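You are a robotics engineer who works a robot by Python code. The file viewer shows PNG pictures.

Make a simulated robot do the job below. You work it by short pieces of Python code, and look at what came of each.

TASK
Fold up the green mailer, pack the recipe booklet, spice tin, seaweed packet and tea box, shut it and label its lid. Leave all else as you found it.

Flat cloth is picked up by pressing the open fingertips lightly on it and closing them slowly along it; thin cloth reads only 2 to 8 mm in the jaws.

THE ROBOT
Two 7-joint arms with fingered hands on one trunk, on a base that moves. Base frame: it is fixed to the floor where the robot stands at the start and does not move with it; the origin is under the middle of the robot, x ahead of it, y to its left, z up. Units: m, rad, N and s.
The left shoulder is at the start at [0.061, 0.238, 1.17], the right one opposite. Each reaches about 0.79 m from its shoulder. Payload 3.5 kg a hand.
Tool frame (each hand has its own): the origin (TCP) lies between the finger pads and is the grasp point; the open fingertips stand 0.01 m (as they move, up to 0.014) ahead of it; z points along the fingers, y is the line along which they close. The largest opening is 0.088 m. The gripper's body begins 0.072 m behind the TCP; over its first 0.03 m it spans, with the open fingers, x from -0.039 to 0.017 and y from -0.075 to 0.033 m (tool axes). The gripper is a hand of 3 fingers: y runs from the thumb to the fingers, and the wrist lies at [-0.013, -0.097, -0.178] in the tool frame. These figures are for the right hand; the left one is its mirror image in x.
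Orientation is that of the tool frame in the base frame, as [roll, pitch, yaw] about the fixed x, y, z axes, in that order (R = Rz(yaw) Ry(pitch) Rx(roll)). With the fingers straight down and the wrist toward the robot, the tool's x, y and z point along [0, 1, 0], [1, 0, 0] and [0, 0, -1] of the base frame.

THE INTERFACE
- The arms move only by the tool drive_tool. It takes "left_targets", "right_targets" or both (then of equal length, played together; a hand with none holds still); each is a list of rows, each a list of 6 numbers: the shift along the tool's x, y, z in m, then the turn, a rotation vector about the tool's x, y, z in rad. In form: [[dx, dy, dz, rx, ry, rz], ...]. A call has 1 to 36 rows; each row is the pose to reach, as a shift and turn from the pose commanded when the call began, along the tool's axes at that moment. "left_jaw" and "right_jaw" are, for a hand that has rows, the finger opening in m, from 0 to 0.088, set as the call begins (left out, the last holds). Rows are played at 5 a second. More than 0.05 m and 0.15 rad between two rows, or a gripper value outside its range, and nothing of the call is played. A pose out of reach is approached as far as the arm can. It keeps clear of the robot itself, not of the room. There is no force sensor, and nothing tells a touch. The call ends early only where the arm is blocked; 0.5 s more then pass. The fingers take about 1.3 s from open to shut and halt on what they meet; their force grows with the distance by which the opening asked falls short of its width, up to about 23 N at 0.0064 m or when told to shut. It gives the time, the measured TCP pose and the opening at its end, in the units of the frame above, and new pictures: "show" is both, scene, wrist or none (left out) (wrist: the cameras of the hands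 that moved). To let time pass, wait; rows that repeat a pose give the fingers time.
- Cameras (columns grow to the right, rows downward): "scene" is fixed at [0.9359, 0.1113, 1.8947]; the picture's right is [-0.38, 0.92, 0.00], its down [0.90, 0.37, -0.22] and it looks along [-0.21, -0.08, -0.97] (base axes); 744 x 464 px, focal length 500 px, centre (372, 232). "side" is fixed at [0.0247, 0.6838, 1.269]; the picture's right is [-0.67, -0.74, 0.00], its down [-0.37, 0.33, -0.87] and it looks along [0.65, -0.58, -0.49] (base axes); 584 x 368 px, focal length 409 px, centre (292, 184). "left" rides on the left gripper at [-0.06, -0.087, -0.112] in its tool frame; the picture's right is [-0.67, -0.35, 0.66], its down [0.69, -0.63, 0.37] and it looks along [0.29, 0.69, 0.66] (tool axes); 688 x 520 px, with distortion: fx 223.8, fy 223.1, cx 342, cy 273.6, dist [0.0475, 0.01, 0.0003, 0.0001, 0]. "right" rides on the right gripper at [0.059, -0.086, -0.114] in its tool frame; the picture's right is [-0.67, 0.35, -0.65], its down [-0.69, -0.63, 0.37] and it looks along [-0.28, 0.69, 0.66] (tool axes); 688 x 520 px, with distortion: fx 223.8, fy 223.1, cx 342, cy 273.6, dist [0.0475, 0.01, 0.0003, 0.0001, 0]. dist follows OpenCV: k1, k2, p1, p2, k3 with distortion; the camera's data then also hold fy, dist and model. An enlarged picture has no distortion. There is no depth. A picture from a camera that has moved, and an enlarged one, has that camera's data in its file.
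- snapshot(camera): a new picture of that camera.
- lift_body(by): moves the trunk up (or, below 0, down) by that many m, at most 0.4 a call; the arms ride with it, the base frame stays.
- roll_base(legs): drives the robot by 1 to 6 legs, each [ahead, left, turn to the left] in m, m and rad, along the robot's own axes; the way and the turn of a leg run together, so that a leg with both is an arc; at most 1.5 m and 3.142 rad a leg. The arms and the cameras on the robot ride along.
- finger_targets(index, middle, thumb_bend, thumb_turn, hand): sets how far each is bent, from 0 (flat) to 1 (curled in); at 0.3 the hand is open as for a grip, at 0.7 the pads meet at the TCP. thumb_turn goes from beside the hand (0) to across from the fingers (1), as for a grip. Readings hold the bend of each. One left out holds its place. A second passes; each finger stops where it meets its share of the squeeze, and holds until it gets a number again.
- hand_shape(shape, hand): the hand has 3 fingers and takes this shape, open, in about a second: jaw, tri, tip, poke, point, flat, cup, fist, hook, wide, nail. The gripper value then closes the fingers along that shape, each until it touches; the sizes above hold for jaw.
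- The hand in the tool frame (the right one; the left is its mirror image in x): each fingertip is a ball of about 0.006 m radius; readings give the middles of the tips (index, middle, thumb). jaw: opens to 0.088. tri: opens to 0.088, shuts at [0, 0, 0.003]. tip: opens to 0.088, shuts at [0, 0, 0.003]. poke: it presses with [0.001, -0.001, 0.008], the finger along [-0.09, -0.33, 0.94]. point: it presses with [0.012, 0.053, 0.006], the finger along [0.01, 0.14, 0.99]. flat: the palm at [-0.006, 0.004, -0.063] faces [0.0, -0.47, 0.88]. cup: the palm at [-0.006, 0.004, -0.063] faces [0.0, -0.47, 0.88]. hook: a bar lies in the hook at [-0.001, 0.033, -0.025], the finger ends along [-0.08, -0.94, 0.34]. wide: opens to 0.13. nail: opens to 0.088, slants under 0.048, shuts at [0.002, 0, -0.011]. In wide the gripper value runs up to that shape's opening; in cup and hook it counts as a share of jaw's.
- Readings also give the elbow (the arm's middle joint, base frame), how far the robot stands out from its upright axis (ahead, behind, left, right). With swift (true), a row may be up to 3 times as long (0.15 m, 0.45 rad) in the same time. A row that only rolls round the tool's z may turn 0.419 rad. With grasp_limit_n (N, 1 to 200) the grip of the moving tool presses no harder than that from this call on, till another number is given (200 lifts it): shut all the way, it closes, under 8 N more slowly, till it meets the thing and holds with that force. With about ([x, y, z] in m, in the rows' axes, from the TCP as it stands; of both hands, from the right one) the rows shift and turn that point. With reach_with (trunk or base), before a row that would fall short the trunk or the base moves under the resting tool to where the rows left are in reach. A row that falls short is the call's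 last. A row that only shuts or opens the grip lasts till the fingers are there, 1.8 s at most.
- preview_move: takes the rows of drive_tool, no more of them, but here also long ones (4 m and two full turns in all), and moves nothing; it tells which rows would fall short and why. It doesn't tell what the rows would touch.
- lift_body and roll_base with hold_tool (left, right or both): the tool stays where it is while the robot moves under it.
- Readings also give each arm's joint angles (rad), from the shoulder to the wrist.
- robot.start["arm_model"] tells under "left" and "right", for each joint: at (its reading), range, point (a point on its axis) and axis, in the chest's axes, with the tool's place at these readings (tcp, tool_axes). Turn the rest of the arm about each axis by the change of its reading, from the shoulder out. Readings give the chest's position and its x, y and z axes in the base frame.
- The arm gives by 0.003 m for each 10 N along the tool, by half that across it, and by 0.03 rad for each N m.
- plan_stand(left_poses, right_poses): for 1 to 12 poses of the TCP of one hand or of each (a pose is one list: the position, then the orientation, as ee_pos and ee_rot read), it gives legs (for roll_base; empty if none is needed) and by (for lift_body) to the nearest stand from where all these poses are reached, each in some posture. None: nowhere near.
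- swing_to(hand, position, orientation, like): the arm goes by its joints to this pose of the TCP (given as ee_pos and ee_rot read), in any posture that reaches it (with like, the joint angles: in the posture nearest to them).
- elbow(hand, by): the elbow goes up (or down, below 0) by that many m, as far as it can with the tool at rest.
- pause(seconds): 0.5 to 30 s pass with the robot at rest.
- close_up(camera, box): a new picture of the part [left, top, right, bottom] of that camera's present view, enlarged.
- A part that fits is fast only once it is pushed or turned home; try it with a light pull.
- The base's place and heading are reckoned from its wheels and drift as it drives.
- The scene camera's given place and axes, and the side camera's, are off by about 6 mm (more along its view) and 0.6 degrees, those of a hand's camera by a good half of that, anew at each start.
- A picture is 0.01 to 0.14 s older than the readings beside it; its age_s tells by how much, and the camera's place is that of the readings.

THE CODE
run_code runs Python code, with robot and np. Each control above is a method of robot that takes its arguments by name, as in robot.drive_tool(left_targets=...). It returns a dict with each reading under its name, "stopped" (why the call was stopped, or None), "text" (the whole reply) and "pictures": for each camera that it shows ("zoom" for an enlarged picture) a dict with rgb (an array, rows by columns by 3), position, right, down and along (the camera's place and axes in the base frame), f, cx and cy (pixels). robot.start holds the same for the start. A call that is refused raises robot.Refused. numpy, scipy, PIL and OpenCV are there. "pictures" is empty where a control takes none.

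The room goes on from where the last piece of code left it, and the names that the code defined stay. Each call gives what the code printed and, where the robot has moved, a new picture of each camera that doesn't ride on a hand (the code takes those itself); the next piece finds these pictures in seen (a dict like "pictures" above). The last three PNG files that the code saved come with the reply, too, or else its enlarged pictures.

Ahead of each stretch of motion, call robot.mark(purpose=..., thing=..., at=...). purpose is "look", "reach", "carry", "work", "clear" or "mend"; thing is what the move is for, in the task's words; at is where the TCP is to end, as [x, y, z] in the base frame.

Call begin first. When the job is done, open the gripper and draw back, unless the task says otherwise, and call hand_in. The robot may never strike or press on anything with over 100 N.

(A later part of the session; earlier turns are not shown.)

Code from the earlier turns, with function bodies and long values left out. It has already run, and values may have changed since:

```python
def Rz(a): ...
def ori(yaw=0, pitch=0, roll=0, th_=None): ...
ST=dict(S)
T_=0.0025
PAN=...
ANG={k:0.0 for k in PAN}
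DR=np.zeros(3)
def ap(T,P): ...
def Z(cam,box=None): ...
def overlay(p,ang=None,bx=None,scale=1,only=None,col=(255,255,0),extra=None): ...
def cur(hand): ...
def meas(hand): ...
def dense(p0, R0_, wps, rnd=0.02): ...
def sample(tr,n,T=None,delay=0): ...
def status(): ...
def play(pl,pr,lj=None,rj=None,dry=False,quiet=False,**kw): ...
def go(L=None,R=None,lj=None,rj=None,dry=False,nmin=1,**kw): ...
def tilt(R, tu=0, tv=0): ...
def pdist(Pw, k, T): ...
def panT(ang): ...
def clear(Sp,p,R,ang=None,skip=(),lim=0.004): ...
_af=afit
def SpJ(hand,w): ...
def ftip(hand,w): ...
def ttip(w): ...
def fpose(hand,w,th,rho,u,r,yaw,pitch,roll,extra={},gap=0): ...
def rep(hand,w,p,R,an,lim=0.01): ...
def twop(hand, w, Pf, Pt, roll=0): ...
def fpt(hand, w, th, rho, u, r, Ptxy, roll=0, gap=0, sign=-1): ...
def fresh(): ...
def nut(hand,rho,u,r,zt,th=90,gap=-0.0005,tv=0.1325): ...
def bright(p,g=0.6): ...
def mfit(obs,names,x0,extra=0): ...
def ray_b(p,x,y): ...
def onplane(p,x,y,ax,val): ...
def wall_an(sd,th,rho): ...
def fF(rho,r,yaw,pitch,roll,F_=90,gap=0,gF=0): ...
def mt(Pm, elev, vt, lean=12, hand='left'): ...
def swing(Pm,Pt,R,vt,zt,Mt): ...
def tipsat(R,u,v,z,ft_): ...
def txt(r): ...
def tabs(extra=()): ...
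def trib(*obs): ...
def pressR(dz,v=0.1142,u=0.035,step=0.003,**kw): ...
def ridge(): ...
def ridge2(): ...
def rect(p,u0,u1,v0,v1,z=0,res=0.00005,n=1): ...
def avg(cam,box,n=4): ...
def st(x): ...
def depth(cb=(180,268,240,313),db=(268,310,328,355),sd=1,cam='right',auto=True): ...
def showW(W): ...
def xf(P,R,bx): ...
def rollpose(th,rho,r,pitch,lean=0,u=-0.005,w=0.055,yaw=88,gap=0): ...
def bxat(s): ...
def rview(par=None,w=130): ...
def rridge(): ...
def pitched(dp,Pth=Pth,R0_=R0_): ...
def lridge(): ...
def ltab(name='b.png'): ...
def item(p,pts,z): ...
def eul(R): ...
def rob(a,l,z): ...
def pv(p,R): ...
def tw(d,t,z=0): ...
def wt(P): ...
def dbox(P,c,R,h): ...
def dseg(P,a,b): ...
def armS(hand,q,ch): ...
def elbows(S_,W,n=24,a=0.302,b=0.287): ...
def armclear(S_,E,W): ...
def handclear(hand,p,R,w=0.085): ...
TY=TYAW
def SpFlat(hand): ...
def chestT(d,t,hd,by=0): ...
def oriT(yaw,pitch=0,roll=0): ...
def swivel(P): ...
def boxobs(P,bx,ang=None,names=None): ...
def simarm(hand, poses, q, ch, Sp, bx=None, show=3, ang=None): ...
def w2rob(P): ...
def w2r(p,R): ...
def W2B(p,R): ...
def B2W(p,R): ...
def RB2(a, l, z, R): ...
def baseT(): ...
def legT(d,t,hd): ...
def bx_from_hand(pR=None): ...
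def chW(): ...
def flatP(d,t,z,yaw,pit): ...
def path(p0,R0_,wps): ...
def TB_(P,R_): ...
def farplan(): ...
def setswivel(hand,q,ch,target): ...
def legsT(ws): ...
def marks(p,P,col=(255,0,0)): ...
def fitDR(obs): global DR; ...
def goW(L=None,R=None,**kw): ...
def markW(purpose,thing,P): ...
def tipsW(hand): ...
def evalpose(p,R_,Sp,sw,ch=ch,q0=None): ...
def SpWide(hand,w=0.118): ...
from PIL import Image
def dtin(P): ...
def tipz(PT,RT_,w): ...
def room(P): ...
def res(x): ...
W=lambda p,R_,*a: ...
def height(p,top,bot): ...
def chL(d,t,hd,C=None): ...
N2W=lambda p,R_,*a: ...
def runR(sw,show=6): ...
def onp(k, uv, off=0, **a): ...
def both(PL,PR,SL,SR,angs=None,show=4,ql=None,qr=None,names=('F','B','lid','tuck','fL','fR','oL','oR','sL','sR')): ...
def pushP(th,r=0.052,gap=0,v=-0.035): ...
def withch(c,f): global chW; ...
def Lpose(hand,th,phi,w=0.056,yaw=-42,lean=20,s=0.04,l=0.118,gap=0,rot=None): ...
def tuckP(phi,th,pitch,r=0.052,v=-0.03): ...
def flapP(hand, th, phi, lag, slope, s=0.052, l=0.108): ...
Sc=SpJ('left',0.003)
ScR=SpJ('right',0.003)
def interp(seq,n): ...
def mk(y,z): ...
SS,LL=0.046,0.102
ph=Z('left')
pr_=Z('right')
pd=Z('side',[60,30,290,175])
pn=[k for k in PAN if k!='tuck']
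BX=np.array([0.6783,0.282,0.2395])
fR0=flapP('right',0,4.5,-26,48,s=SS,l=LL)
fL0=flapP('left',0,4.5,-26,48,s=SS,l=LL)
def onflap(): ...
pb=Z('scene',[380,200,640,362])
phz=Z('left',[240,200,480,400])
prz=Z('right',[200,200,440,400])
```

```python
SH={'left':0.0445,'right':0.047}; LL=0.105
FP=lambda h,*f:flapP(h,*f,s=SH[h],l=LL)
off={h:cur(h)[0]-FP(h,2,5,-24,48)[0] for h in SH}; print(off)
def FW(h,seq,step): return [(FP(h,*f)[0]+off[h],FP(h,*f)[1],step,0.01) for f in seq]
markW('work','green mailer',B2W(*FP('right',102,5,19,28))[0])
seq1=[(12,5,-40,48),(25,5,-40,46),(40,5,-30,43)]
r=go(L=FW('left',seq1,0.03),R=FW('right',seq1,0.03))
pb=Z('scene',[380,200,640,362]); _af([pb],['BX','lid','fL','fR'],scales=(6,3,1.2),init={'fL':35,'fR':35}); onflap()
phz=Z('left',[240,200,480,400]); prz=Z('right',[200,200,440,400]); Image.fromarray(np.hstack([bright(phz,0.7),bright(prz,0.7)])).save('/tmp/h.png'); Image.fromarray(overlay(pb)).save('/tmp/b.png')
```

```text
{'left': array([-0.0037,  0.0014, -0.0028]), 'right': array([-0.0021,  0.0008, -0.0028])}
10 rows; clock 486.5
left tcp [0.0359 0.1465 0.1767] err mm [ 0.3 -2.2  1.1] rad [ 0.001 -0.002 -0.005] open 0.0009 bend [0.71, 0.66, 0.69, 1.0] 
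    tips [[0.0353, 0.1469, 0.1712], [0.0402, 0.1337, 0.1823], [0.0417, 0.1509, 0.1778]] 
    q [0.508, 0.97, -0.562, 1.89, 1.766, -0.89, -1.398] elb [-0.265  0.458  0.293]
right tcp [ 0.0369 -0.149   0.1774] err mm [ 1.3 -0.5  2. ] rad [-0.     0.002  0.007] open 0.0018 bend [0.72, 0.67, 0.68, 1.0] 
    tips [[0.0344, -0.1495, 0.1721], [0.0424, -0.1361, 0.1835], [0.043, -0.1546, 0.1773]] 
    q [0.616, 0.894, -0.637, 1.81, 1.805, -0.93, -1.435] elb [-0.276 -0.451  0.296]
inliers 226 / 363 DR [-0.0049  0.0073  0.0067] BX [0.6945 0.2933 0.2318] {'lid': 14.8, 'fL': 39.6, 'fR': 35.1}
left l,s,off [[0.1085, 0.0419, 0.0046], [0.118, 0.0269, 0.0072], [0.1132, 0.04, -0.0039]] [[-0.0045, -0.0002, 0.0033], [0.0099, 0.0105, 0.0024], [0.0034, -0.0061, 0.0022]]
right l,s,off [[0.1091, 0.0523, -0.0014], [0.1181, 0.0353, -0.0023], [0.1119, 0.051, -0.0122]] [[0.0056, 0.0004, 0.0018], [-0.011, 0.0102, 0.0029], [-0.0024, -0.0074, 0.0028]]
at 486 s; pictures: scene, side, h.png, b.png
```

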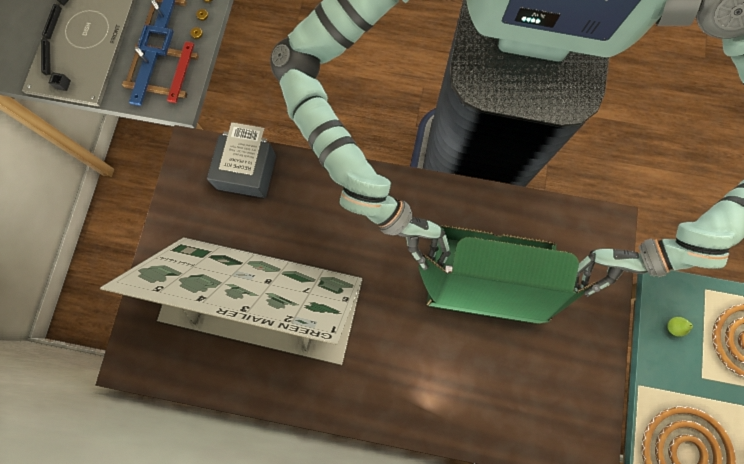

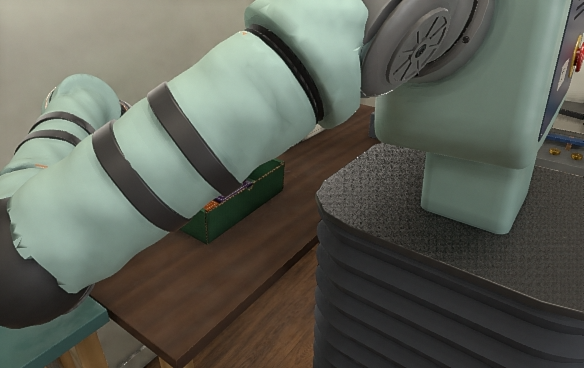

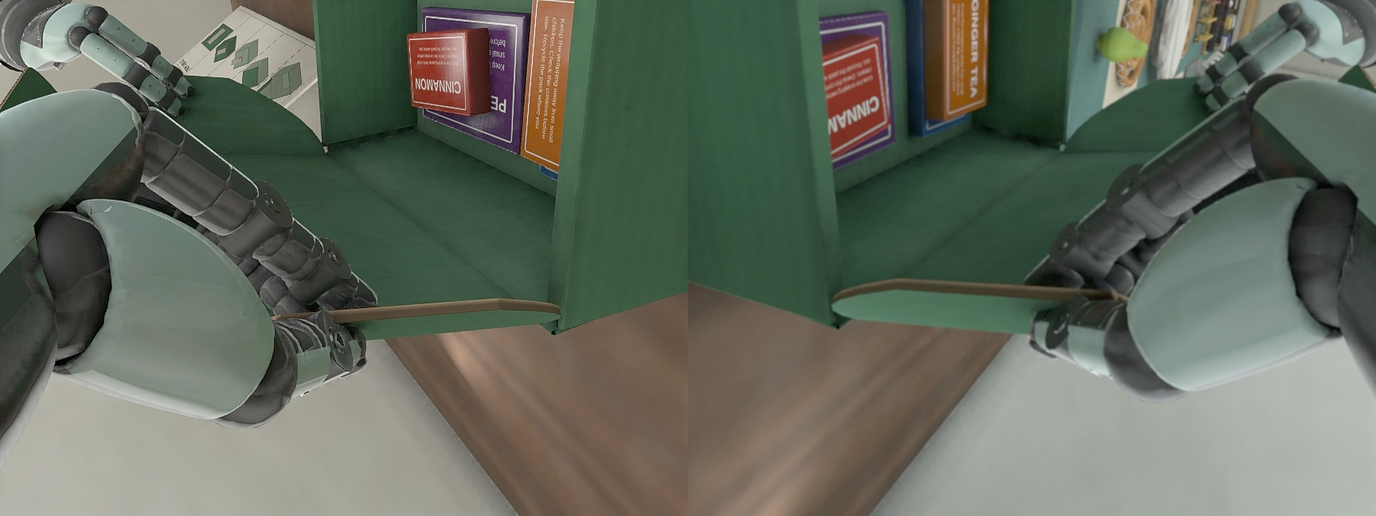

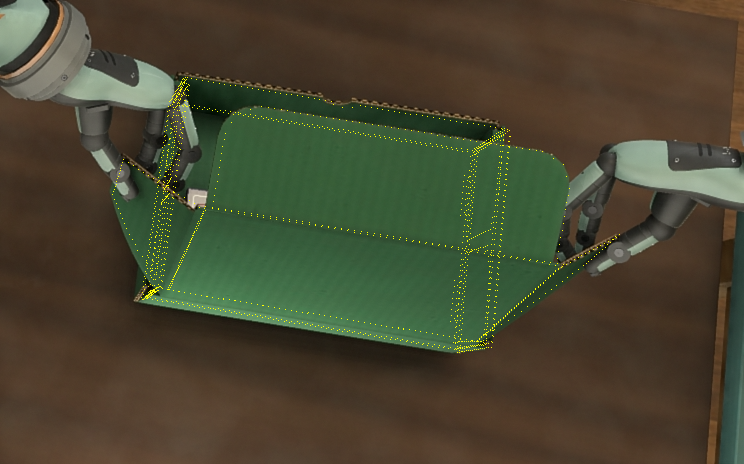

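```python
ph=Z('left'); pr_=Z('right'); pd=Z('side',[150,130,330,244])
_af([pb,ph,pr_],['BX','lid','fL','fR','tuck'],scales=(4,2,1.2)); onflap(); status()
_af([pb],['BX'],scales=(4,2,1.2),panels=['base','F','B','oL','oR','sL','sR'],apply=False)
Image.fromarray(np.hstack([overlay({**ph,'rgb':bright(ph,0.7)}),overlay({**pr_,'rgb':bright(pr_,0.7)})])).save('/tmp/h.png'); Image.fromarray(overlay({**pb,'rgb':bright(pb,0.7)},scale=2)).save('/tmp/b.png'); Image.fromarray(overlay({**pd,'rgb':bright(pd,0.7)})).save('/tmp/c.png')
```

```text
inliers 372 / 1622 DR [-0.0049  0.0073  0.0067] BX [0.695  0.2886 0.2282] {'lid': 14.9, 'fL': 34.0, 'fR': 33.9, 'tuck': 51.1}
left l,s,off [[0.1086, 0.045, 0.0059], [0.118, 0.0297, 0.0068], [0.1133, 0.0439, -0.0028]] [[-0.0045, -0.0002, 0.0033], [0.0099, 0.0105, 0.0024], [0.0034, -0.0061, 0.0022]]
right l,s,off [[0.1089, 0.0476, 0.0013], [0.1179, 0.0306, 0.0001], [0.1117, 0.0465, -0.0095]] [[0.0056, 0.0004, 0.0018], [-0.011, 0.0102, 0.0029], [-0.0024, -0.0074, 0.0028]]
left tcp [0.0217 0.1454 0.1767] err mm [ 0.4 -2.2  1.1] rad [ 0.001 -0.002 -0.005] open 0.0009 bend [0.71, 0.66, 0.69, 1.0] 
    tips [[0.0212, 0.1458, 0.1712], [0.0262, 0.1326, 0.1823], [0.0275, 0.1498, 0.1778]] 
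    q [0.508, 0.97, -0.562, 1.89, 1.766, -0.89, -1.398] elb [-0.282  0.454  0.293]
right tcp [ 0.0259 -0.1501  0.1774] err mm [ 1.3 -0.5  2. ] rad [-0.     0.002  0.007] open 0.0018 bend [0.72, 0.67, 0.68, 1.0] 
    tips [[0.0234, -0.1506, 0.1721], [0.0312, -0.1371, 0.1835], [0.0319, -0.1557, 0.1773]] 
    q [0.616, 0.894, -0.637, 1.81, 1.805, -0.93, -1.435] elb [-0.284 -0.455  0.296]
inliers 84 / 135 DR [-0.0049  0.0073  0.0067] BX [0.6957 0.2894 0.2208] {}
at 486 s; pictures: h.png, b.png, c.png
```

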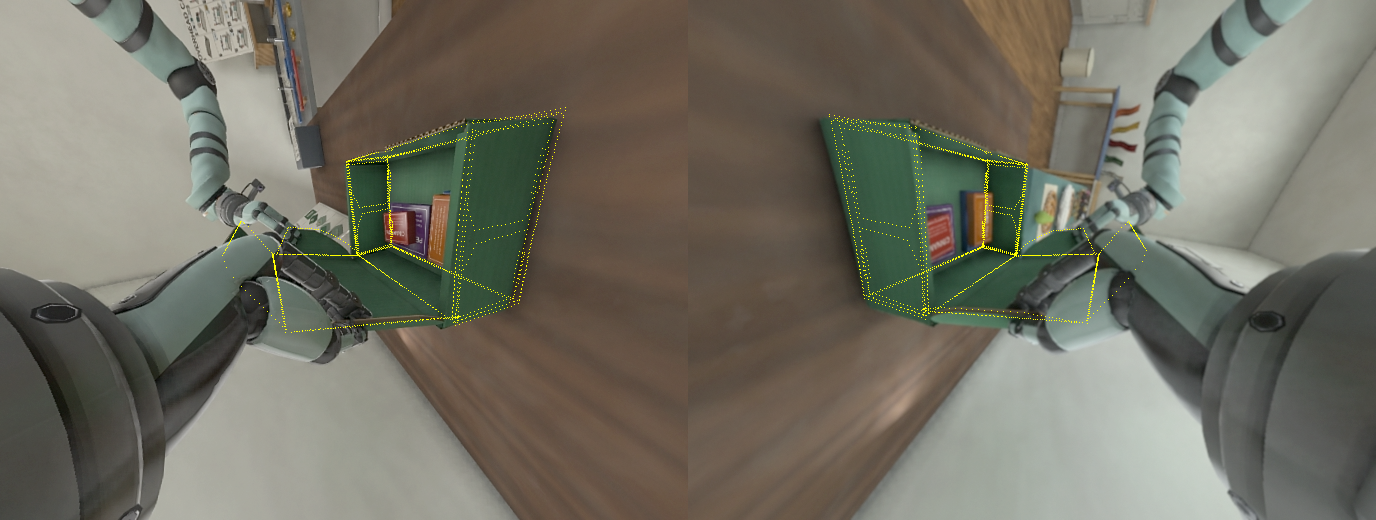

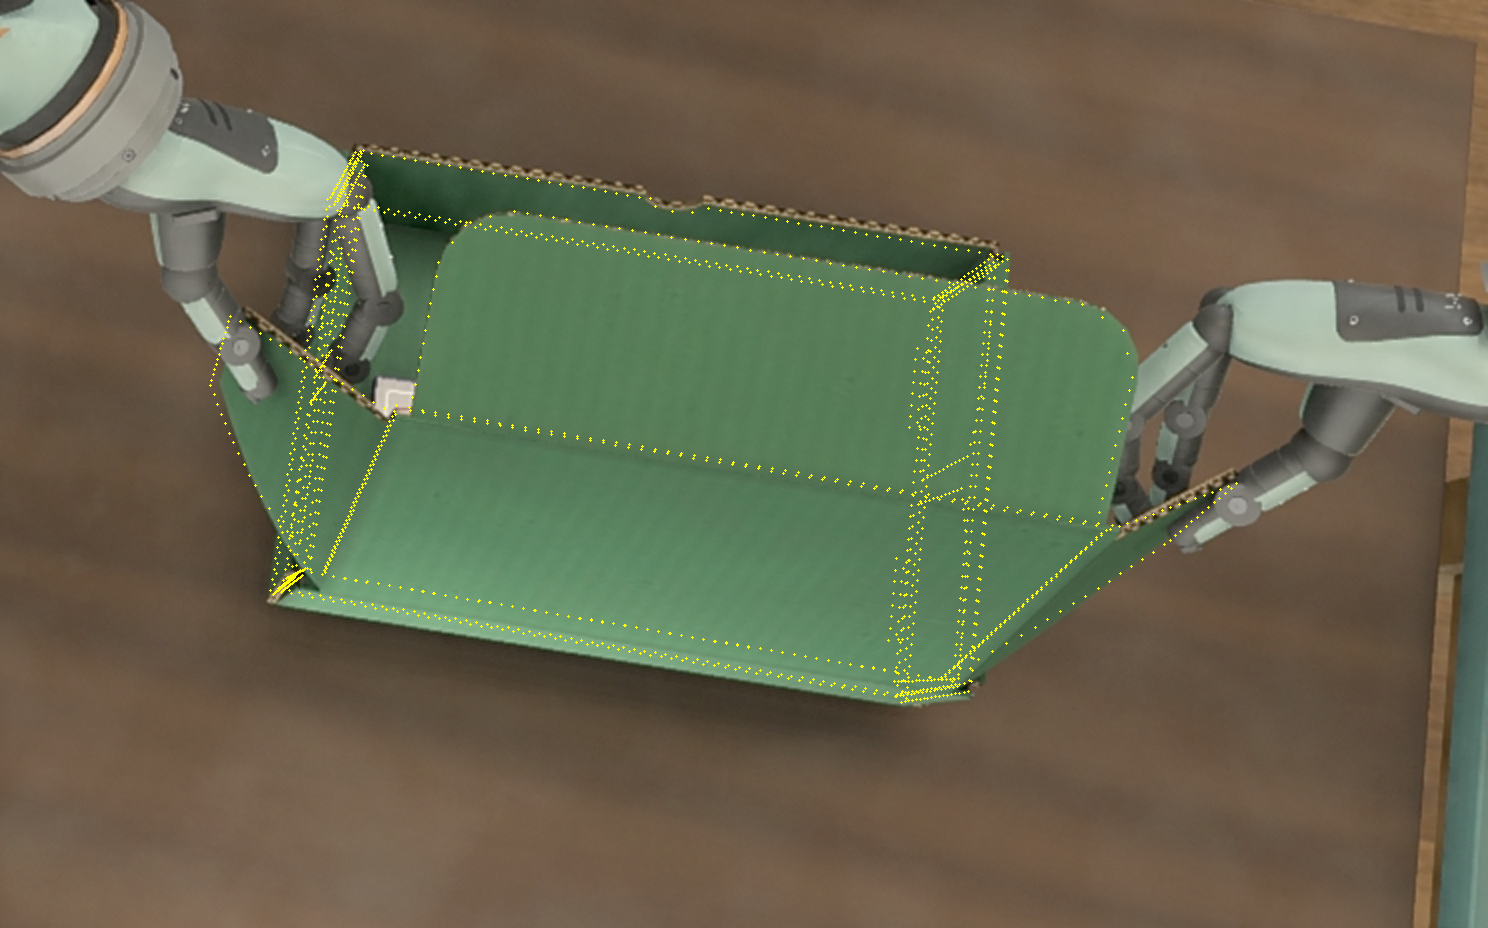

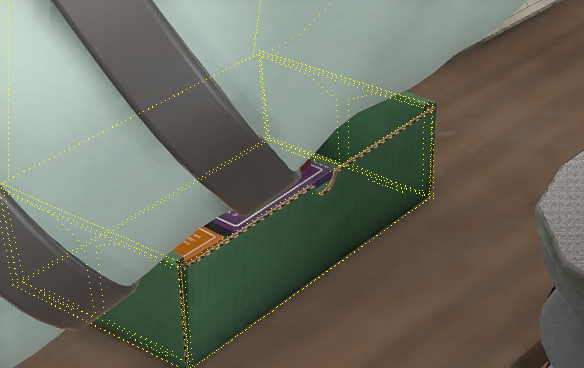

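```python
SH={'left':0.043,'right':0.045}; LL=0.112
off={h:cur(h)[0]-FP(h,35,14,-35,43)[0] for h in SH}; print(off)
seq2=[(55,11,-18,38),(80,8,0,33),(102,8,19,28)]
r=go(L=FW('left',seq2,0.016),R=FW('right',seq2,0.016))
pb=Z('scene',[380,200,640,362]); ph=Z('left'); pr_=Z('right'); _af([pb,ph,pr_],['BX','lid','fL','fR'],scales=(6,3,1.2),init={'fL':100,'fR':100,'lid':9}); onflap()
phz=Z('left',[240,140,560,400]); prz=Z('right',[120,140,440,400]); Image.fromarray(np.hstack([overlay({**phz,'rgb':bright(phz,0.7)},only=['fL','fR','sL','sR']),overlay({**prz,'rgb':bright(prz,0.7)},only=['fL','fR','sL','sR'])])).save('/tmp/h.png'); Image.fromarray(overlay(pb)).save('/tmp/b.png')
```

```text
{'left': array([-0.0046, -0.0009, -0.0034]), 'right': array([-0.0003,  0.0006, -0.0032])}
8 rows; clock 488.6
left tcp [0.0143 0.1009 0.1784] err mm [-0.2 -2.1  1.1] rad [-0.001 -0.005 -0.001] open 0.0004 bend [0.7, 0.71, 0.69, 1.0] 
    tips [[0.0149, 0.0974, 0.1719], [0.0184, 0.0967, 0.1852], [0.0159, 0.1078, 0.1761]] 
    q [0.297, 0.709, -0.494, 2.075, 0.955, -0.747, -1.07] elb [-0.331  0.412  0.221]
right tcp [ 0.0181 -0.106   0.18  ] err mm [ 1.2 -3.1  2.8] rad [-0.005  0.004  0.   ] open 0.0011 bend [0.7, 0.72, 0.68, 1.0] 
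    tips [[0.0183, -0.1025, 0.1746], [0.0228, -0.1022, 0.1877], [0.0197, -0.1135, 0.176]] 
    q [0.398, 0.661, -0.571, 2.014, 0.963, -0.763, -1.063] elb [-0.322 -0.412  0.222]
inliers 328 / 1417 DR [-0.0049  0.0073  0.0067] BX [0.7007 0.2855 0.2198] {'lid': 9.2, 'fL': 96.3, 'fR': 106.4}
left l,s,off [[0.1076, 0.0542, 0.0036], [0.1201, 0.0486, 0.0048], [0.1115, 0.0515, -0.0066]] [[-0.0053, 0.0034, 0.0039], [0.0081, 0.0036, 0.0009], [-0.0018, -0.0071, 0.0017]]
right l,s,off [[0.1094, 0.05, -0.0009], [0.1216, 0.0438, 0.0012], [0.1106, 0.0453, -0.011]] [[0.0045, 0.0035, 0.0031], [-0.0092, 0.0031, 0.0009], [0.0033, -0.0076, 0.0025]]
at 489 s; pictures: scene, side, h.png, b.png
```

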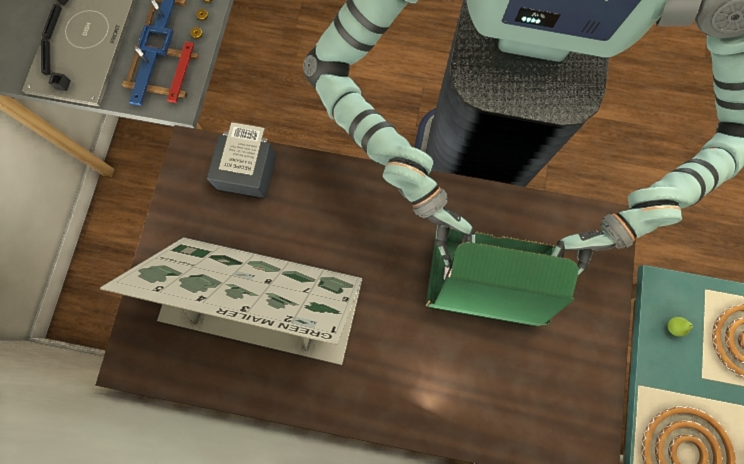

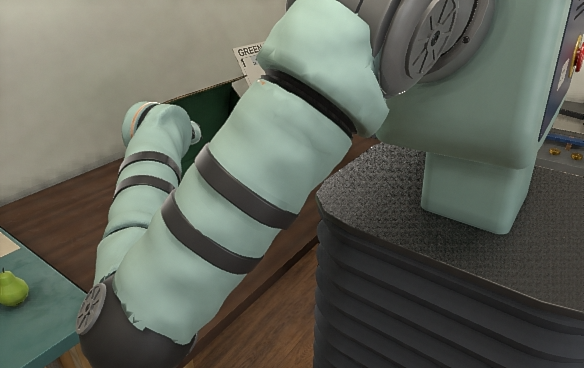

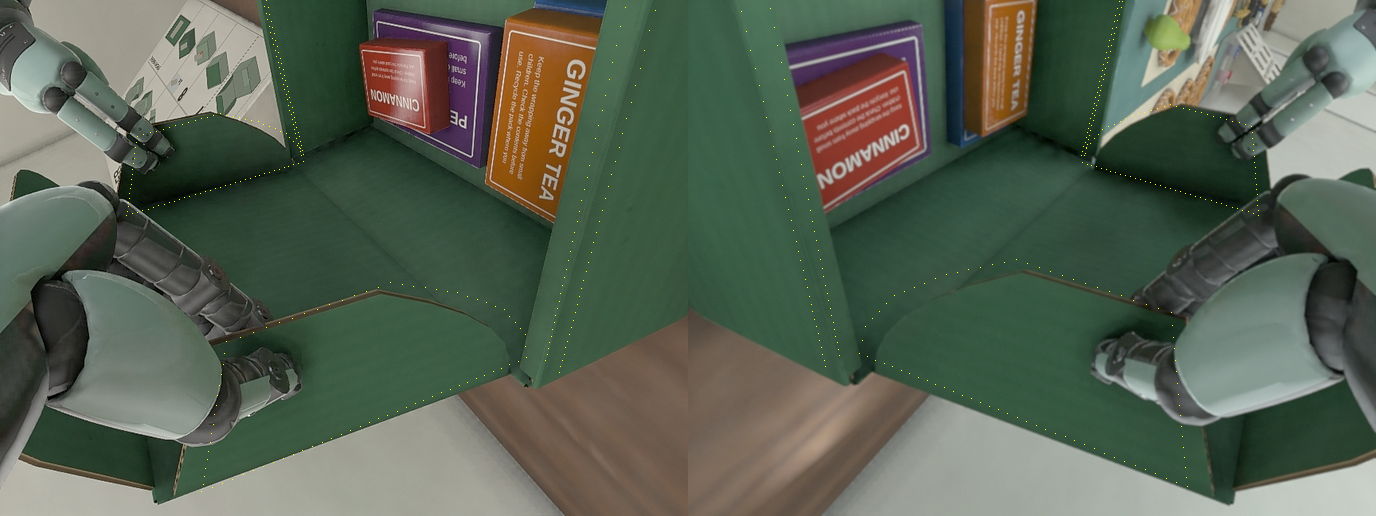

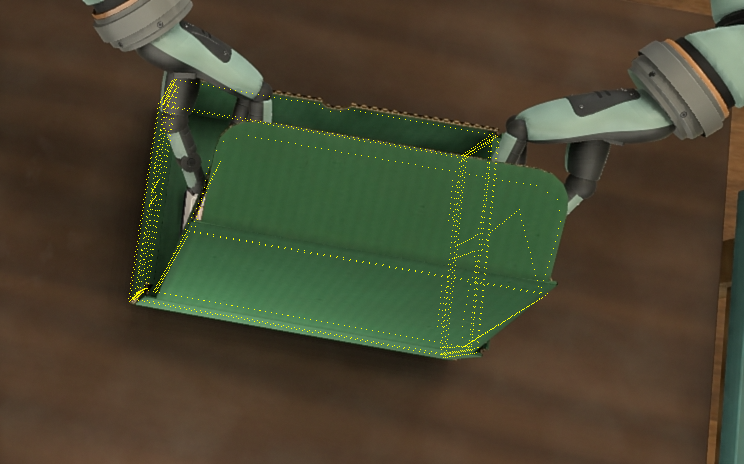

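```python
SH={'left':0.049,'right':0.046}; LL=0.108; ANG['tuck']=55
print({h:(cur(h)[0].round(4),FP(h,101,9,19,28)[0].round(4)) for h in SH})
off={'left':np.array([0,0.001,-0.0015]),'right':np.array([0,0.002,-0.0025])}
for sl,lag in[(4,19),(10,19),(6,12),(6,26)]:
    seq3=[(102,20,19,22),(102,35,(19+lag)/2,(22+sl)/2),(102,50,lag,sl)]
    tl=dense(*cur('left'),FW('left',seq3,0.014)); tr=dense(*cur('right'),FW('right',seq3,0.014)); n=int(np.ceil(tl[0][-1])); print(sl,lag,n)
    both(sample(tl,n),sample(tr,n),Sc,ScR,angs=[{'lid':9+41*(i+1)/n,'fL':102,'fR':102} for i in range(n)],show=5,names=('F','tuck','oL','oR','sL','sR'))
```

```text
{'left': (array([0.0088, 0.1073, 0.1773]), array([0.012 , 0.1035, 0.1748])), 'right': (array([ 0.0128, -0.0985,  0.1772]), array([ 0.0149, -0.1041,  0.1753]))}
4 19 11
0  | l e0.000 sw-49 mg0.46 [ 0.3  0.7 -0.5  2.1  0.9 -0.7 -1.1] | r e0.000 sw48 mg0.51 [ 0.4  0.6 -0.6  2.   0.9 -0.7 -1.1]
5  | l e0.000 sw-48 mg0.50 [ 0.1  0.7 -0.6  2.   0.7 -0.3 -1.4] | r e0.000 sw46 mg0.54 [ 0.2  0.6 -0.6  2.   0.7 -0.3 -1.4]
10  | l e0.000 sw-52 mg0.65 [ 0.1  0.7 -0.7  1.9  0.6  0.1 -1.6] | r e0.000 sw49 mg0.68 [ 0.1  0.6 -0.7  1.8  0.5  0.1 -1.6]
{'l:F': (0.0201, 10, 12), 'l:tuck': (0.0217, 10, 31), 'l:oL': (0.019, 10, 2), 'l:sL': (0.0182, 10, 3), 'r:F': (0.0201, 10, 2), 'r:tuck': (0.0198, 10, 31), 'r:oR': (0.0189, 10, 2), 'r:sR': (0.0189, 10, 3)}
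10 19 8
0  | l e0.000 sw-49 mg0.46 [ 0.3  0.7 -0.5  2.1  0.9 -0.7 -1.1] | r e0.000 sw48 mg0.51 [ 0.4  0.6 -0.6  2.   0.9 -0.7 -1.1]
5  | l e0.000 sw-48 mg0.52 [ 0.1  0.7 -0.6  2.   0.7 -0.3 -1.4] | r e0.000 sw46 mg0.55 [ 0.2  0.6 -0.6  2.   0.7 -0.3 -1.4]
7  | l e0.000 sw-50 mg0.59 [ 0.1  0.7 -0.7  1.9  0.6 -0.1 -1.6] | r e0.000 sw47 mg0.62 [ 0.1  0.6 -0.7  1.9  0.6 -0.1 -1.5]
{'l:F': (0.0246, 7, 12), 'l:tuck': (0.0139, 7, 31), 'l:oL': (0.0236, 7, 4), 'l:sL': (0.0224, 7, 5), 'r:F': (0.0259, 7, 12), 'r:tuck': (0.0121, 7, 31), 'r:oR': (0.0247, 7, 4), 'r:sR': (0.0235, 7, 4)}
6 12 10
0  | l e0.000 sw-49 mg0.46 [ 0.3  0.7 -0.5  2.1  0.9 -0.7 -1.1] | r e0.000 sw48 mg0.51 [ 0.4  0.6 -0.6  2.   0.9 -0.7 -1.1]
5  | l e0.000 sw-41 mg0.49 [ 0.1  0.6 -0.5  2.   0.6 -0.4 -1.4] | r e0.000 sw39 mg0.53 [ 0.1  0.5 -0.6  2.   0.6 -0.4 -1.4]
9  | l e0.000 sw-34 mg0.60 [-0.   0.5 -0.6  1.9  0.4 -0.1 -1.6] | r e0.000 sw31 mg0.64 [ 0.   0.4 -0.6  1.9  0.4 -0.1 -1.5]
{'l:F': (0.0208, 9, 2), 'l:tuck': (0.0178, 9, 31), 'l:oL': (0.02, 9, 3), 'l:sL': (0.0192, 9, 3), 'r:F': (0.021, 9, 2), 'r:tuck': (0.0165, 9, 31), 'r:oR': (0.0211, 9, 2), 'r:sR': (0.0201, 9, 3)}
6 26 10
0  | l e0.000 sw-49 mg0.46 [ 0.3  0.7 -0.5  2.1  0.9 -0.7 -1.1] | r e0.000 sw48 mg0.51 [ 0.4  0.6 -0.6  2.   0.9 -0.7 -1.1]
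5  | l e0.000 sw-56 mg0.52 [ 0.2  0.8 -0.6  2.   0.8 -0.2 -1.5] | r e0.000 sw53 mg0.56 [ 0.2  0.7 -0.7  2.   0.8 -0.3 -1.4]
9  | l e0.000 sw-70 mg0.66 [ 0.2  0.9 -0.9  1.9  0.7  0.2 -1.6] | r e0.000 sw67 mg0.69 [ 0.3  0.8 -0.9  1.8  0.7  0.2 -1.6]
{'l:F': (0.0215, 9, 12), 'l:tuck': (0.0209, 9, 31), 'l:oL': (0.0216, 9, 4), 'l:sL': (0.0207, 9, 5), 'r:F': (0.0228, 9, 12), 'r:tuck': (0.0188, 9, 31), 'r:oR': (0.0222, 9, 2), 'r:sR': (0.0214, 9, 4)}
at 489 s; pictures: none, as the robot has not moved
```

```python
seq3=[(102,13,19,26),(102,24,19,21),(102,37,18,15),(101,50,17,9)]
markW('work','green mailer',B2W(*FP('right',*seq3[-1]))[0])
r=go(L=FW('left',seq3,0.01),R=FW('right',seq3,0.01),grasp_limit_n=15)
pb=Z('scene',[380,200,640,362]); ph=Z('left'); pr_=Z('right'); _af([pb,ph,pr_],['BX','lid','fL','fR','tuck'],scales=(6,3,1.2),init={'fL':100,'fR':100,'lid':48}); onflap()
phz=Z('left',[240,140,560,400]); prz=Z('right',[120,140,440,400]); Image.fromarray(np.hstack([overlay({**phz,'rgb':bright(phz,0.7)},only=['fL','fR','sL','sR']),overlay({**prz,'rgb':bright(prz,0.7)},only=['fL','fR','sL','sR'])])).save('/tmp/h.png'); Image.fromarray(overlay(pb)).save('/tmp/b.png')
```

```text
12 rows; clock 491.4
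left tcp [-0.0374  0.1032  0.1084] err mm [ 0.2 -1.2  2.7] rad [ 0.001 -0.008 -0.001] open 0.0006 bend [0.69, 0.72, 0.68, 1.0] 
    tips [[-0.0347, 0.0995, 0.1026], [-0.0367, 0.0985, 0.1171], [-0.0345, 0.1089, 0.1079]] 
    q [0.044, 0.648, -0.637, 1.934, 0.56, -0.061, -1.52] elb [-0.415  0.399  0.192]
right tcp [-0.0359 -0.1039  0.1101] err mm [-0.2 -1.9  3.1] rad [ 0.007 -0.006  0.001] open 0.0018 bend [0.71, 0.72, 0.68, 1.0] 
    tips [[-0.0347, -0.1008, 0.1043], [-0.034, -0.1006, 0.1191], [-0.0333, -0.1104, 0.1089]] 
    q [0.11, 0.616, -0.686, 1.906, 0.553, -0.084, -1.492] elb [-0.415 -0.404  0.187]
inliers 359 / 856 DR [-0.0049  0.0073  0.0067] BX [0.692  0.2827 0.2184] {'lid': 45.6, 'fL': 98.7, 'fR': 101.3, 'tuck': 59.3}
left l,s,off [[0.0947, 0.0542, 0.0029], [0.1062, 0.0455, 0.0052], [0.0983, 0.0489, -0.0059]] [[-0.0053, 0.0034, 0.0039], [0.0087, 0.0046, -0.0001], [-0.0002, -0.006, 0.0023]]
right l,s,off [[0.0957, 0.053, 0.0008], [0.1056, 0.0421, 0.0032], [0.0979, 0.0469, -0.0078]] [[0.0056, 0.0029, 0.0024], [-0.0092, 0.0031, 0.0009], [0.0009, -0.0068, 0.0021]]
at 491 s; pictures: scene, side, h.png, b.png
```

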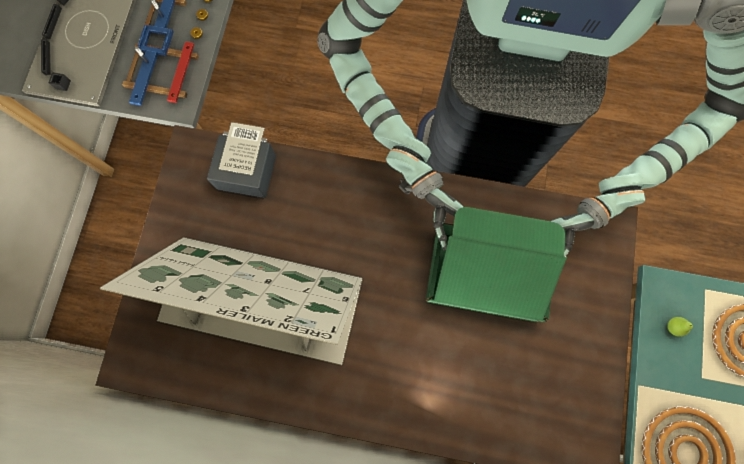

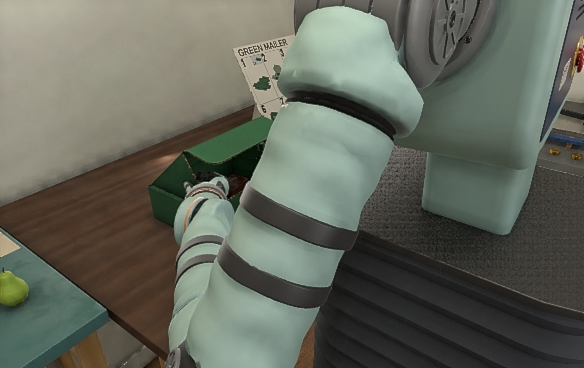

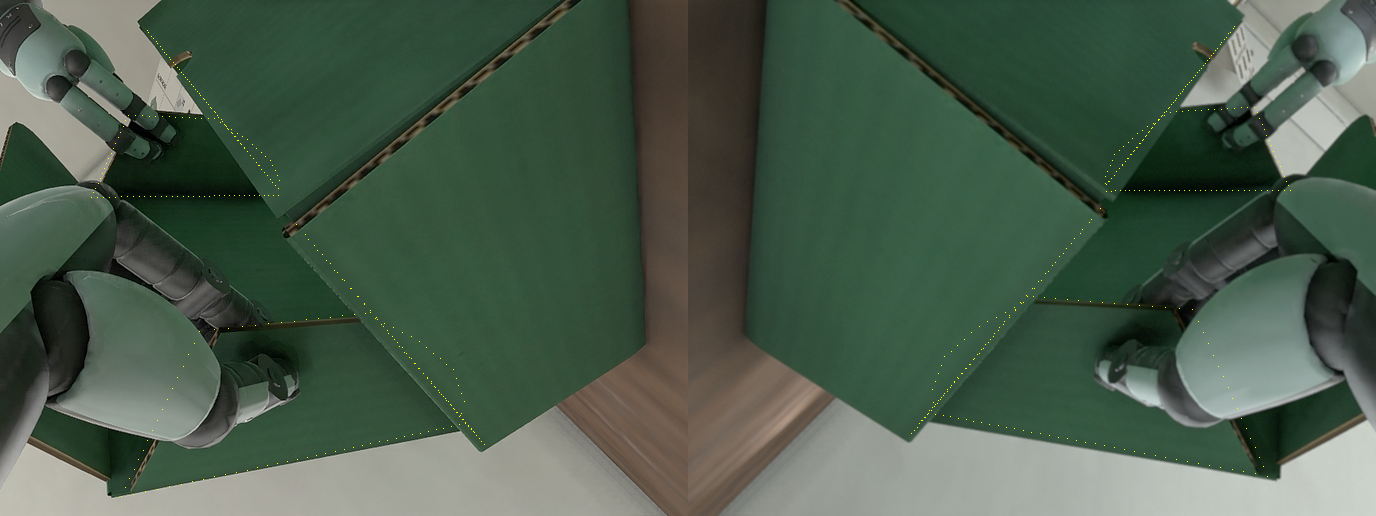

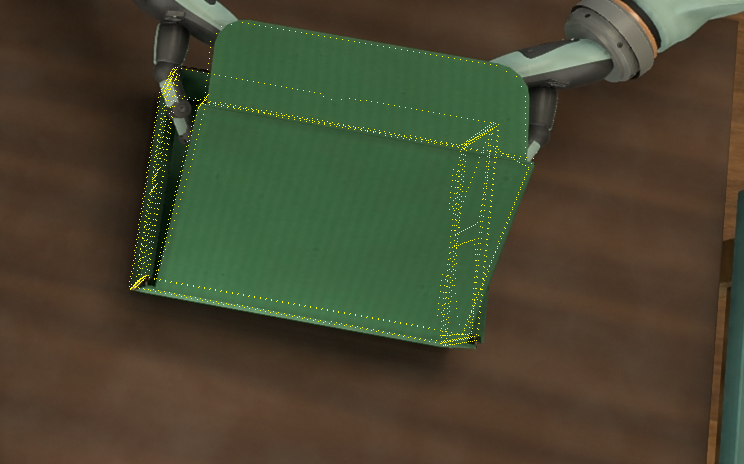

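```python
print(wt(np.r_[BX[:2],0]),np.degrees(BX[2]-TY))
def touchP(S,R_,k,uv,ang,gap=0.0):
    # TCP so that the hand's spheres just touch panel k's outer face, tips' centre over flat point uv
    T=panT({**ANG,**ang}); n_=-T[k][:3,2]; p=ap(T[k],np.array([uv[0],uv[1],-T_-0.03]))-R_@np.array([0,0,0.003])
    for _ in range(30):
        d=(pdist(p+S[:,:3]@R_.T,k,T)-S[:,3]).min()-gap
        p=p-n_*min(d,0.004)
        if abs(d)<1e-4: break
    return p,R_
def slopeR(hand,sl,yaw=0):
    sg=1 if hand=='left' else -1; return Rz(np.radians(yaw))@tilt(ori(-90*sg),90-sl)
S26L=SpJ('left',0.026); S26R=SpJ('right',0.026)
RtopR=slopeR('right',78)
top=lambda phi,l=0.118,gap=0.0,R_=RtopR:touchP(S26R,R_,'lid',(0.1545+l,0.0),{'lid':phi},gap)
cr=cur('right'); cl=cur('left')
segR=[(cr[0]+[-0.02,-0.008,0.002],cr[1],0.02,0.01),(cr[0]+[-0.052,-0.012,0.008],cr[1],0.025,0.015),(np.array([-0.085,-0.165,0.14]),slopeR('right',28,5),0.046,0.025),(np.array([-0.05,-0.15,0.215]),slopeR('right',55,3),0.046,0.04),(top(46,gap=0.03)[0]+[-0.01,-0.01,0.005],RtopR,0.046,0.025),(*top(46.5),0.012)]
PR=path(*cr,segR); n=len(PR); pL1=(cl[0]+[0,0.008,0],cl[1]); PL=sample(dense(*cl,[(*pL1,0.01)]),n,T=2); PR=[(cr[0]+[0,-0.004,0],cr[1])]+PR; PL=[PL[0]]+PL; print(n)
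ql1,qr1=both(PL,PR,Sc,S26R,angs=[{'fL':89,'fR':89}]*(n+1),show=3)
```

```text
[0.224  0.1331 0.    ] 0.548050260759253
15
0  | l e0.000 sw-50 mg0.60 [ 0.1  0.7 -0.6  1.9  0.6 -0.  -1.5] | r e0.000 sw47 mg0.63 [ 0.1  0.6 -0.7  1.9  0.6 -0.1 -1.5]
3  | l e0.000 sw-51 mg0.60 [ 0.1  0.7 -0.6  1.9  0.6 -0.  -1.5] | r e0.000 sw47 mg0.43 [-0.1  0.7 -0.6  2.1  0.6 -0.2 -1.5]
6  | l e0.000 sw-51 mg0.60 [ 0.1  0.7 -0.6  1.9  0.6 -0.  -1.5] | r e0.000 sw57 mg0.22 [ 0.1  0.9 -0.5  2.3  1.  -0.8 -1. ]
9  | l e0.000 sw-51 mg0.60 [ 0.1  0.7 -0.6  1.9  0.6 -0.  -1.5] | r e0.000 sw59 mg0.34 [ 0.6  0.9 -0.6  2.2  1.4 -1.3 -0.4]
12  | l e0.000 sw-51 mg0.60 [ 0.1  0.7 -0.6  1.9  0.6 -0.  -1.5] | r e0.000 sw56 mg0.83 [ 0.9  0.5 -0.8  1.7  1.6 -1.4 -0.2]
15  | l e0.000 sw-51 mg0.60 [ 0.1  0.7 -0.6  1.9  0.6 -0.  -1.5] | r e0.000 sw54 mg0.87 [ 0.9  0.5 -0.8  1.6  1.5 -1.4 -0.2]
{'l:F': (0.0252, 15, 11), 'l:tuck': (0.0244, 1, 31), 'l:fL': (-0.0035, 1, 9), 'l:oL': (0.0233, 0, 5), 'l:sL': (0.0214, 15, 19), 'r:F': (0.0264, 0, 11), 'r:lid': (-0.0018, 15, 19), 'r:tuck': (0.0122, 10, 19), 'r:fR': (0.0038, 0, 9), 'r:oR': (0.0242, 0, 2), 'r:sR': (0.0236, 0, 2)}
at 491 s; pictures: none, as the robot has not moved
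```

```python
markW('reach','green mailer',B2W(*top(46.5))[0])
r=play(PL,PR,rj=0.026)
pb=Z('scene',[380,200,640,362]); ph=Z('left'); pr_=Z('right'); _af([pb,ph,pr_],['BX','lid','fL','fR','tuck'],scales=(4,2,1.2),init={'fL':90,'fR':88}); print(wt(np.r_[BX[:2],0]),np.degrees(BX[2]-TY)); print(clear(S26R,*meas('right'),lim=0.02))
Image.fromarray(np.hstack([overlay({**ph,'rgb':bright(ph,0.7)}),overlay({**pr_,'rgb':bright(pr_,0.7)})])).save('/tmp/h.png'); Image.fromarray(overlay(pb)).save('/tmp/b.png')
```

```text
16 rows; clock 495.0
left tcp [-0.0296  0.1119  0.1065] err mm [-0.9 -1.3  0.8] rad [ 0.002 -0.004 -0.005] open 0.0 bend [0.7, 0.71, 0.69, 1.0] 
    tips [[-0.0269, 0.1082, 0.1007], [-0.0275, 0.1077, 0.1162], [-0.0266, 0.1187, 0.1078]] 
    q [0.044, 0.681, -0.642, 1.936, 0.567, -0.038, -1.513] elb [-0.41   0.407  0.199]
right tcp [ 0.0006 -0.0005  0.1675] err mm [ 0.1 -0.5  1. ] rad [-0.002 -0.003  0.001] open 0.0246 bend [0.58, 0.58, 0.59, 1.0] 
    tips [[-0.0033, 0.0179, 0.1636], [0.01, 0.0189, 0.1663], [0.0012, -0.0203, 0.165]] 
    q [0.922, 0.475, -0.806, 1.656, 1.539, -1.395, -0.213] elb [-0.187 -0.328  0.29 ]
inliers 315 / 621 DR [-0.0049  0.0073  0.0067] BX [0.6872 0.2852 0.1749] {'lid': 46.9, 'fL': 90.4, 'fR': 73.8, 'tuck': 58.9}
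[0.2199 0.1365 0.    ] -1.944546424754511
{'lid': (4.0, 19)}
at 495 s; pictures: scene, side, h.png, b.png
```

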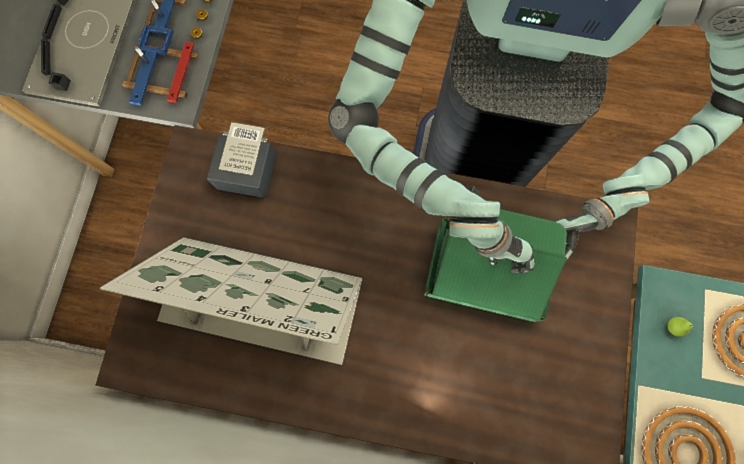

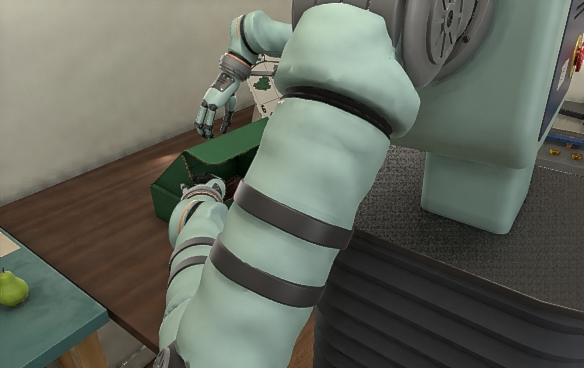

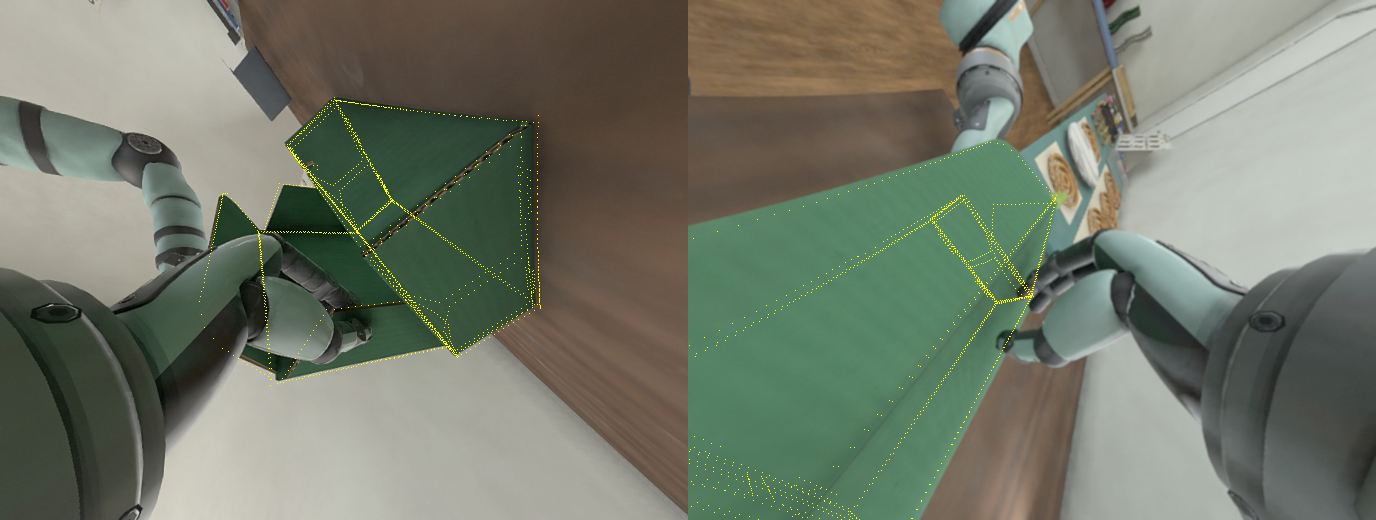

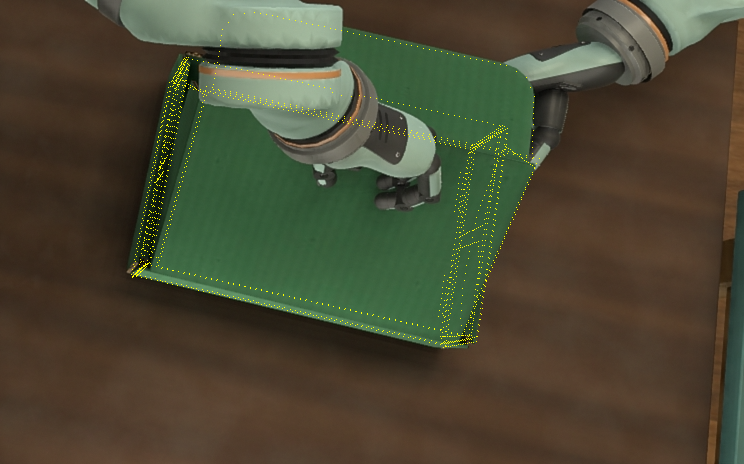

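```python
ANG['fR']=88
pz1=Z('scene',[400,205,500,315]); pz2=Z('left',[200,130,400,280])
Image.fromarray(bright(pz1,0.6)).save('/tmp/a.png'); Image.fromarray(overlay({**pz2,'rgb':bright(pz2,0.6)},only=['fR','tuck','lid'])).save('/tmp/b.png')
```

```text
at 495 s; pictures: a.png, b.png
```

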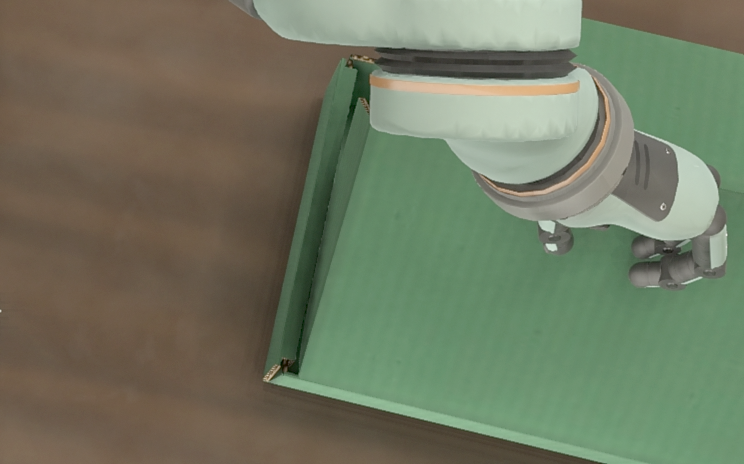

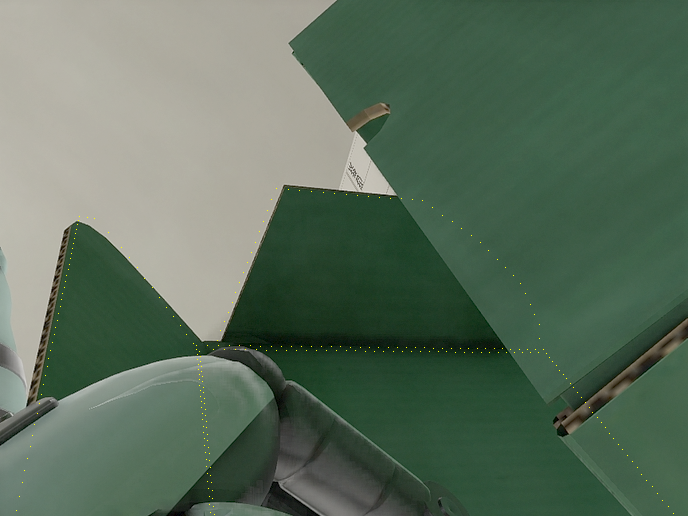

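```python
ANG['fL']=88; ANG['fR']=88
RpL=slopeR('left',42,0)
tk=lambda phi,th,r=0.047,gap=0.0,R_=RpL:touchP(S26L,R_,'tuck',(0.3095+r,0.008),{'lid':phi,'tuck':th},gap)
cl=cur('left'); cr=cur('right')
segL=[(cl[0]+[-0.02,0.004,0.002],cl[1],0.02,0.01),(cl[0]+[-0.052,0.008,0.008],cl[1],0.025,0.015),(np.array([-0.09,0.168,0.145]),slopeR('left',25,-5),0.046,0.025),(np.array([-0.095,0.13,0.205]),slopeR('left',38,-2),0.046,0.03),(tk(49,59,gap=0.025)[0]+[-0.005,0.015,0],RpL,0.046,0.02),(*tk(49,59,gap=0.004),0.014)]
PL=path(*cl,segL); PL=[cl]+PL; n=len(PL); PR=sample(dense(*cr,[(*top(48.5),0.006)]),n,T=3); print(n)
ql1,qr1=both(PL,PR,S26L,S26R,angs=[{'lid':48.5}]*n,show=3)
seqP=[(49,59),(52,82),(57,104),(62.5,112),(69,104)]; fi=interp(seqP,13)
PL2=[tk(*f) for f in fi]; PR2=[top(f[0]) for f in fi]
both(PL2,PR2,S26L,S26R,ql=ql1,qr=qr1,angs=[{'lid':f[0],'tuck':f[1]} for f in fi],show=4)
for f,p in zip(fi[::2],PL2[::2]): print(f.round(0),p[0].round(3),onp('tuck',(0.378,0),-T_,lid=f[0],tuck=f[1]).round(4),clear(S26L,*p,{'lid':f[0],'tuck':f[1]},lim=0.012))
```

```text
12
0  | l e0.000 sw-51 mg0.60 [ 0.1  0.7 -0.6  1.9  0.6 -0.  -1.5] | r e0.000 sw55 mg0.86 [ 0.9  0.5 -0.8  1.7  1.5 -1.4 -0.2]
3  | l e0.000 sw-55 mg0.39 [-0.1  0.8 -0.6  2.1  0.6 -0.1 -1.5] | r e0.000 sw54 mg0.84 [ 0.9  0.5 -0.8  1.7  1.5 -1.4 -0.2]
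6  | l e0.000 sw-56 mg0.07 [ 0.   0.9 -0.4  2.4  1.  -0.9 -0.8] | r e0.000 sw54 mg0.84 [ 0.9  0.5 -0.8  1.7  1.5 -1.4 -0.2]
9  | l e0.000 sw-32 mg0.10 [ 0.3  0.5 -0.7  2.4  0.8 -1.4 -0.4] | r e0.000 sw54 mg0.84 [ 0.9  0.5 -0.8  1.7  1.5 -1.4 -0.2]
11  | l e0.000 sw-30 mg0.18 [ 0.3  0.4 -0.7  2.3  0.7 -1.4 -0.4] | r e0.000 sw54 mg0.84 [ 0.9  0.5 -0.8  1.7  1.5 -1.4 -0.2]
{'l:F': (0.0248, 1, 13), 'l:tuck': (0.0028, 11, 19), 'l:fL': (0.0065, 0, 9), 'l:oL': (0.0235, 0, 2), 'l:sL': (0.0233, 0, 6), 'r:lid': (0.0, 2, 19), 'r:tuck': (0.0175, 11, 14)}
0  | l e0.000 sw-30 mg0.20 [ 0.3  0.4 -0.7  2.3  0.7 -1.3 -0.5] | r e0.000 sw54 mg0.83 [ 0.9  0.5 -0.8  1.7  1.5 -1.4 -0.2]
4  | l e0.000 sw-31 mg0.29 [ 0.2  0.4 -0.7  2.2  0.6 -1.2 -0.5] | r e0.000 sw54 mg0.81 [ 0.9  0.5 -0.8  1.7  1.5 -1.4 -0.1]
8  | l e0.000 sw-31 mg0.37 [ 0.2  0.5 -0.8  2.1  0.5 -1.  -0.6] | r e0.000 sw54 mg0.79 [ 0.8  0.5 -0.8  1.7  1.4 -1.4 -0.1]
12  | l e0.000 sw-30 mg0.41 [ 0.2  0.5 -0.8  2.1  0.5 -1.  -0.6] | r e0.000 sw53 mg0.78 [ 0.8  0.5 -0.9  1.7  1.4 -1.3 -0.2]
{'l:F': (0.0023, 12, 19), 'l:lid': (0.0276, 9, 24), 'l:tuck': (-0.0, 12, 29), 'r:lid': (-0.0, 11, 19), 'r:tuck': (0.0176, 0, 14)}
[49. 59.] [-0.088  0.008  0.172] [-0.1035  0.      0.156 ] {'tuck': (-0.0, 19)}
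[51. 74.] [-0.087  0.008  0.153] [-0.0981  0.      0.1332] {'tuck': (0.0, 19)}
[54. 89.] [-0.083  0.008  0.135] [-0.0881  0.      0.1121] {'tuck': (0.0, 29)}
[ 57. 104.] [-0.079  0.008  0.12 ] [-0.0745  0.      0.0943] {'tuck': (0.0, 29)}
[ 61. 109.] [-0.078  0.008  0.108] [-0.0693  0.      0.0829] {'tuck': (0.0, 29)}
[ 65. 109.] [-0.081  0.008  0.097] [-0.0695  0.      0.0726] {'F': (11.9, 19), 'tuck': (0.0, 29)}
[ 69. 104.] [-0.086  0.008  0.087] [-0.0753  0.      0.062 ] {'F': (2.3, 19), 'tuck': (0.0, 29)}
at 495 s; pictures: none, as the robot has not moved
```

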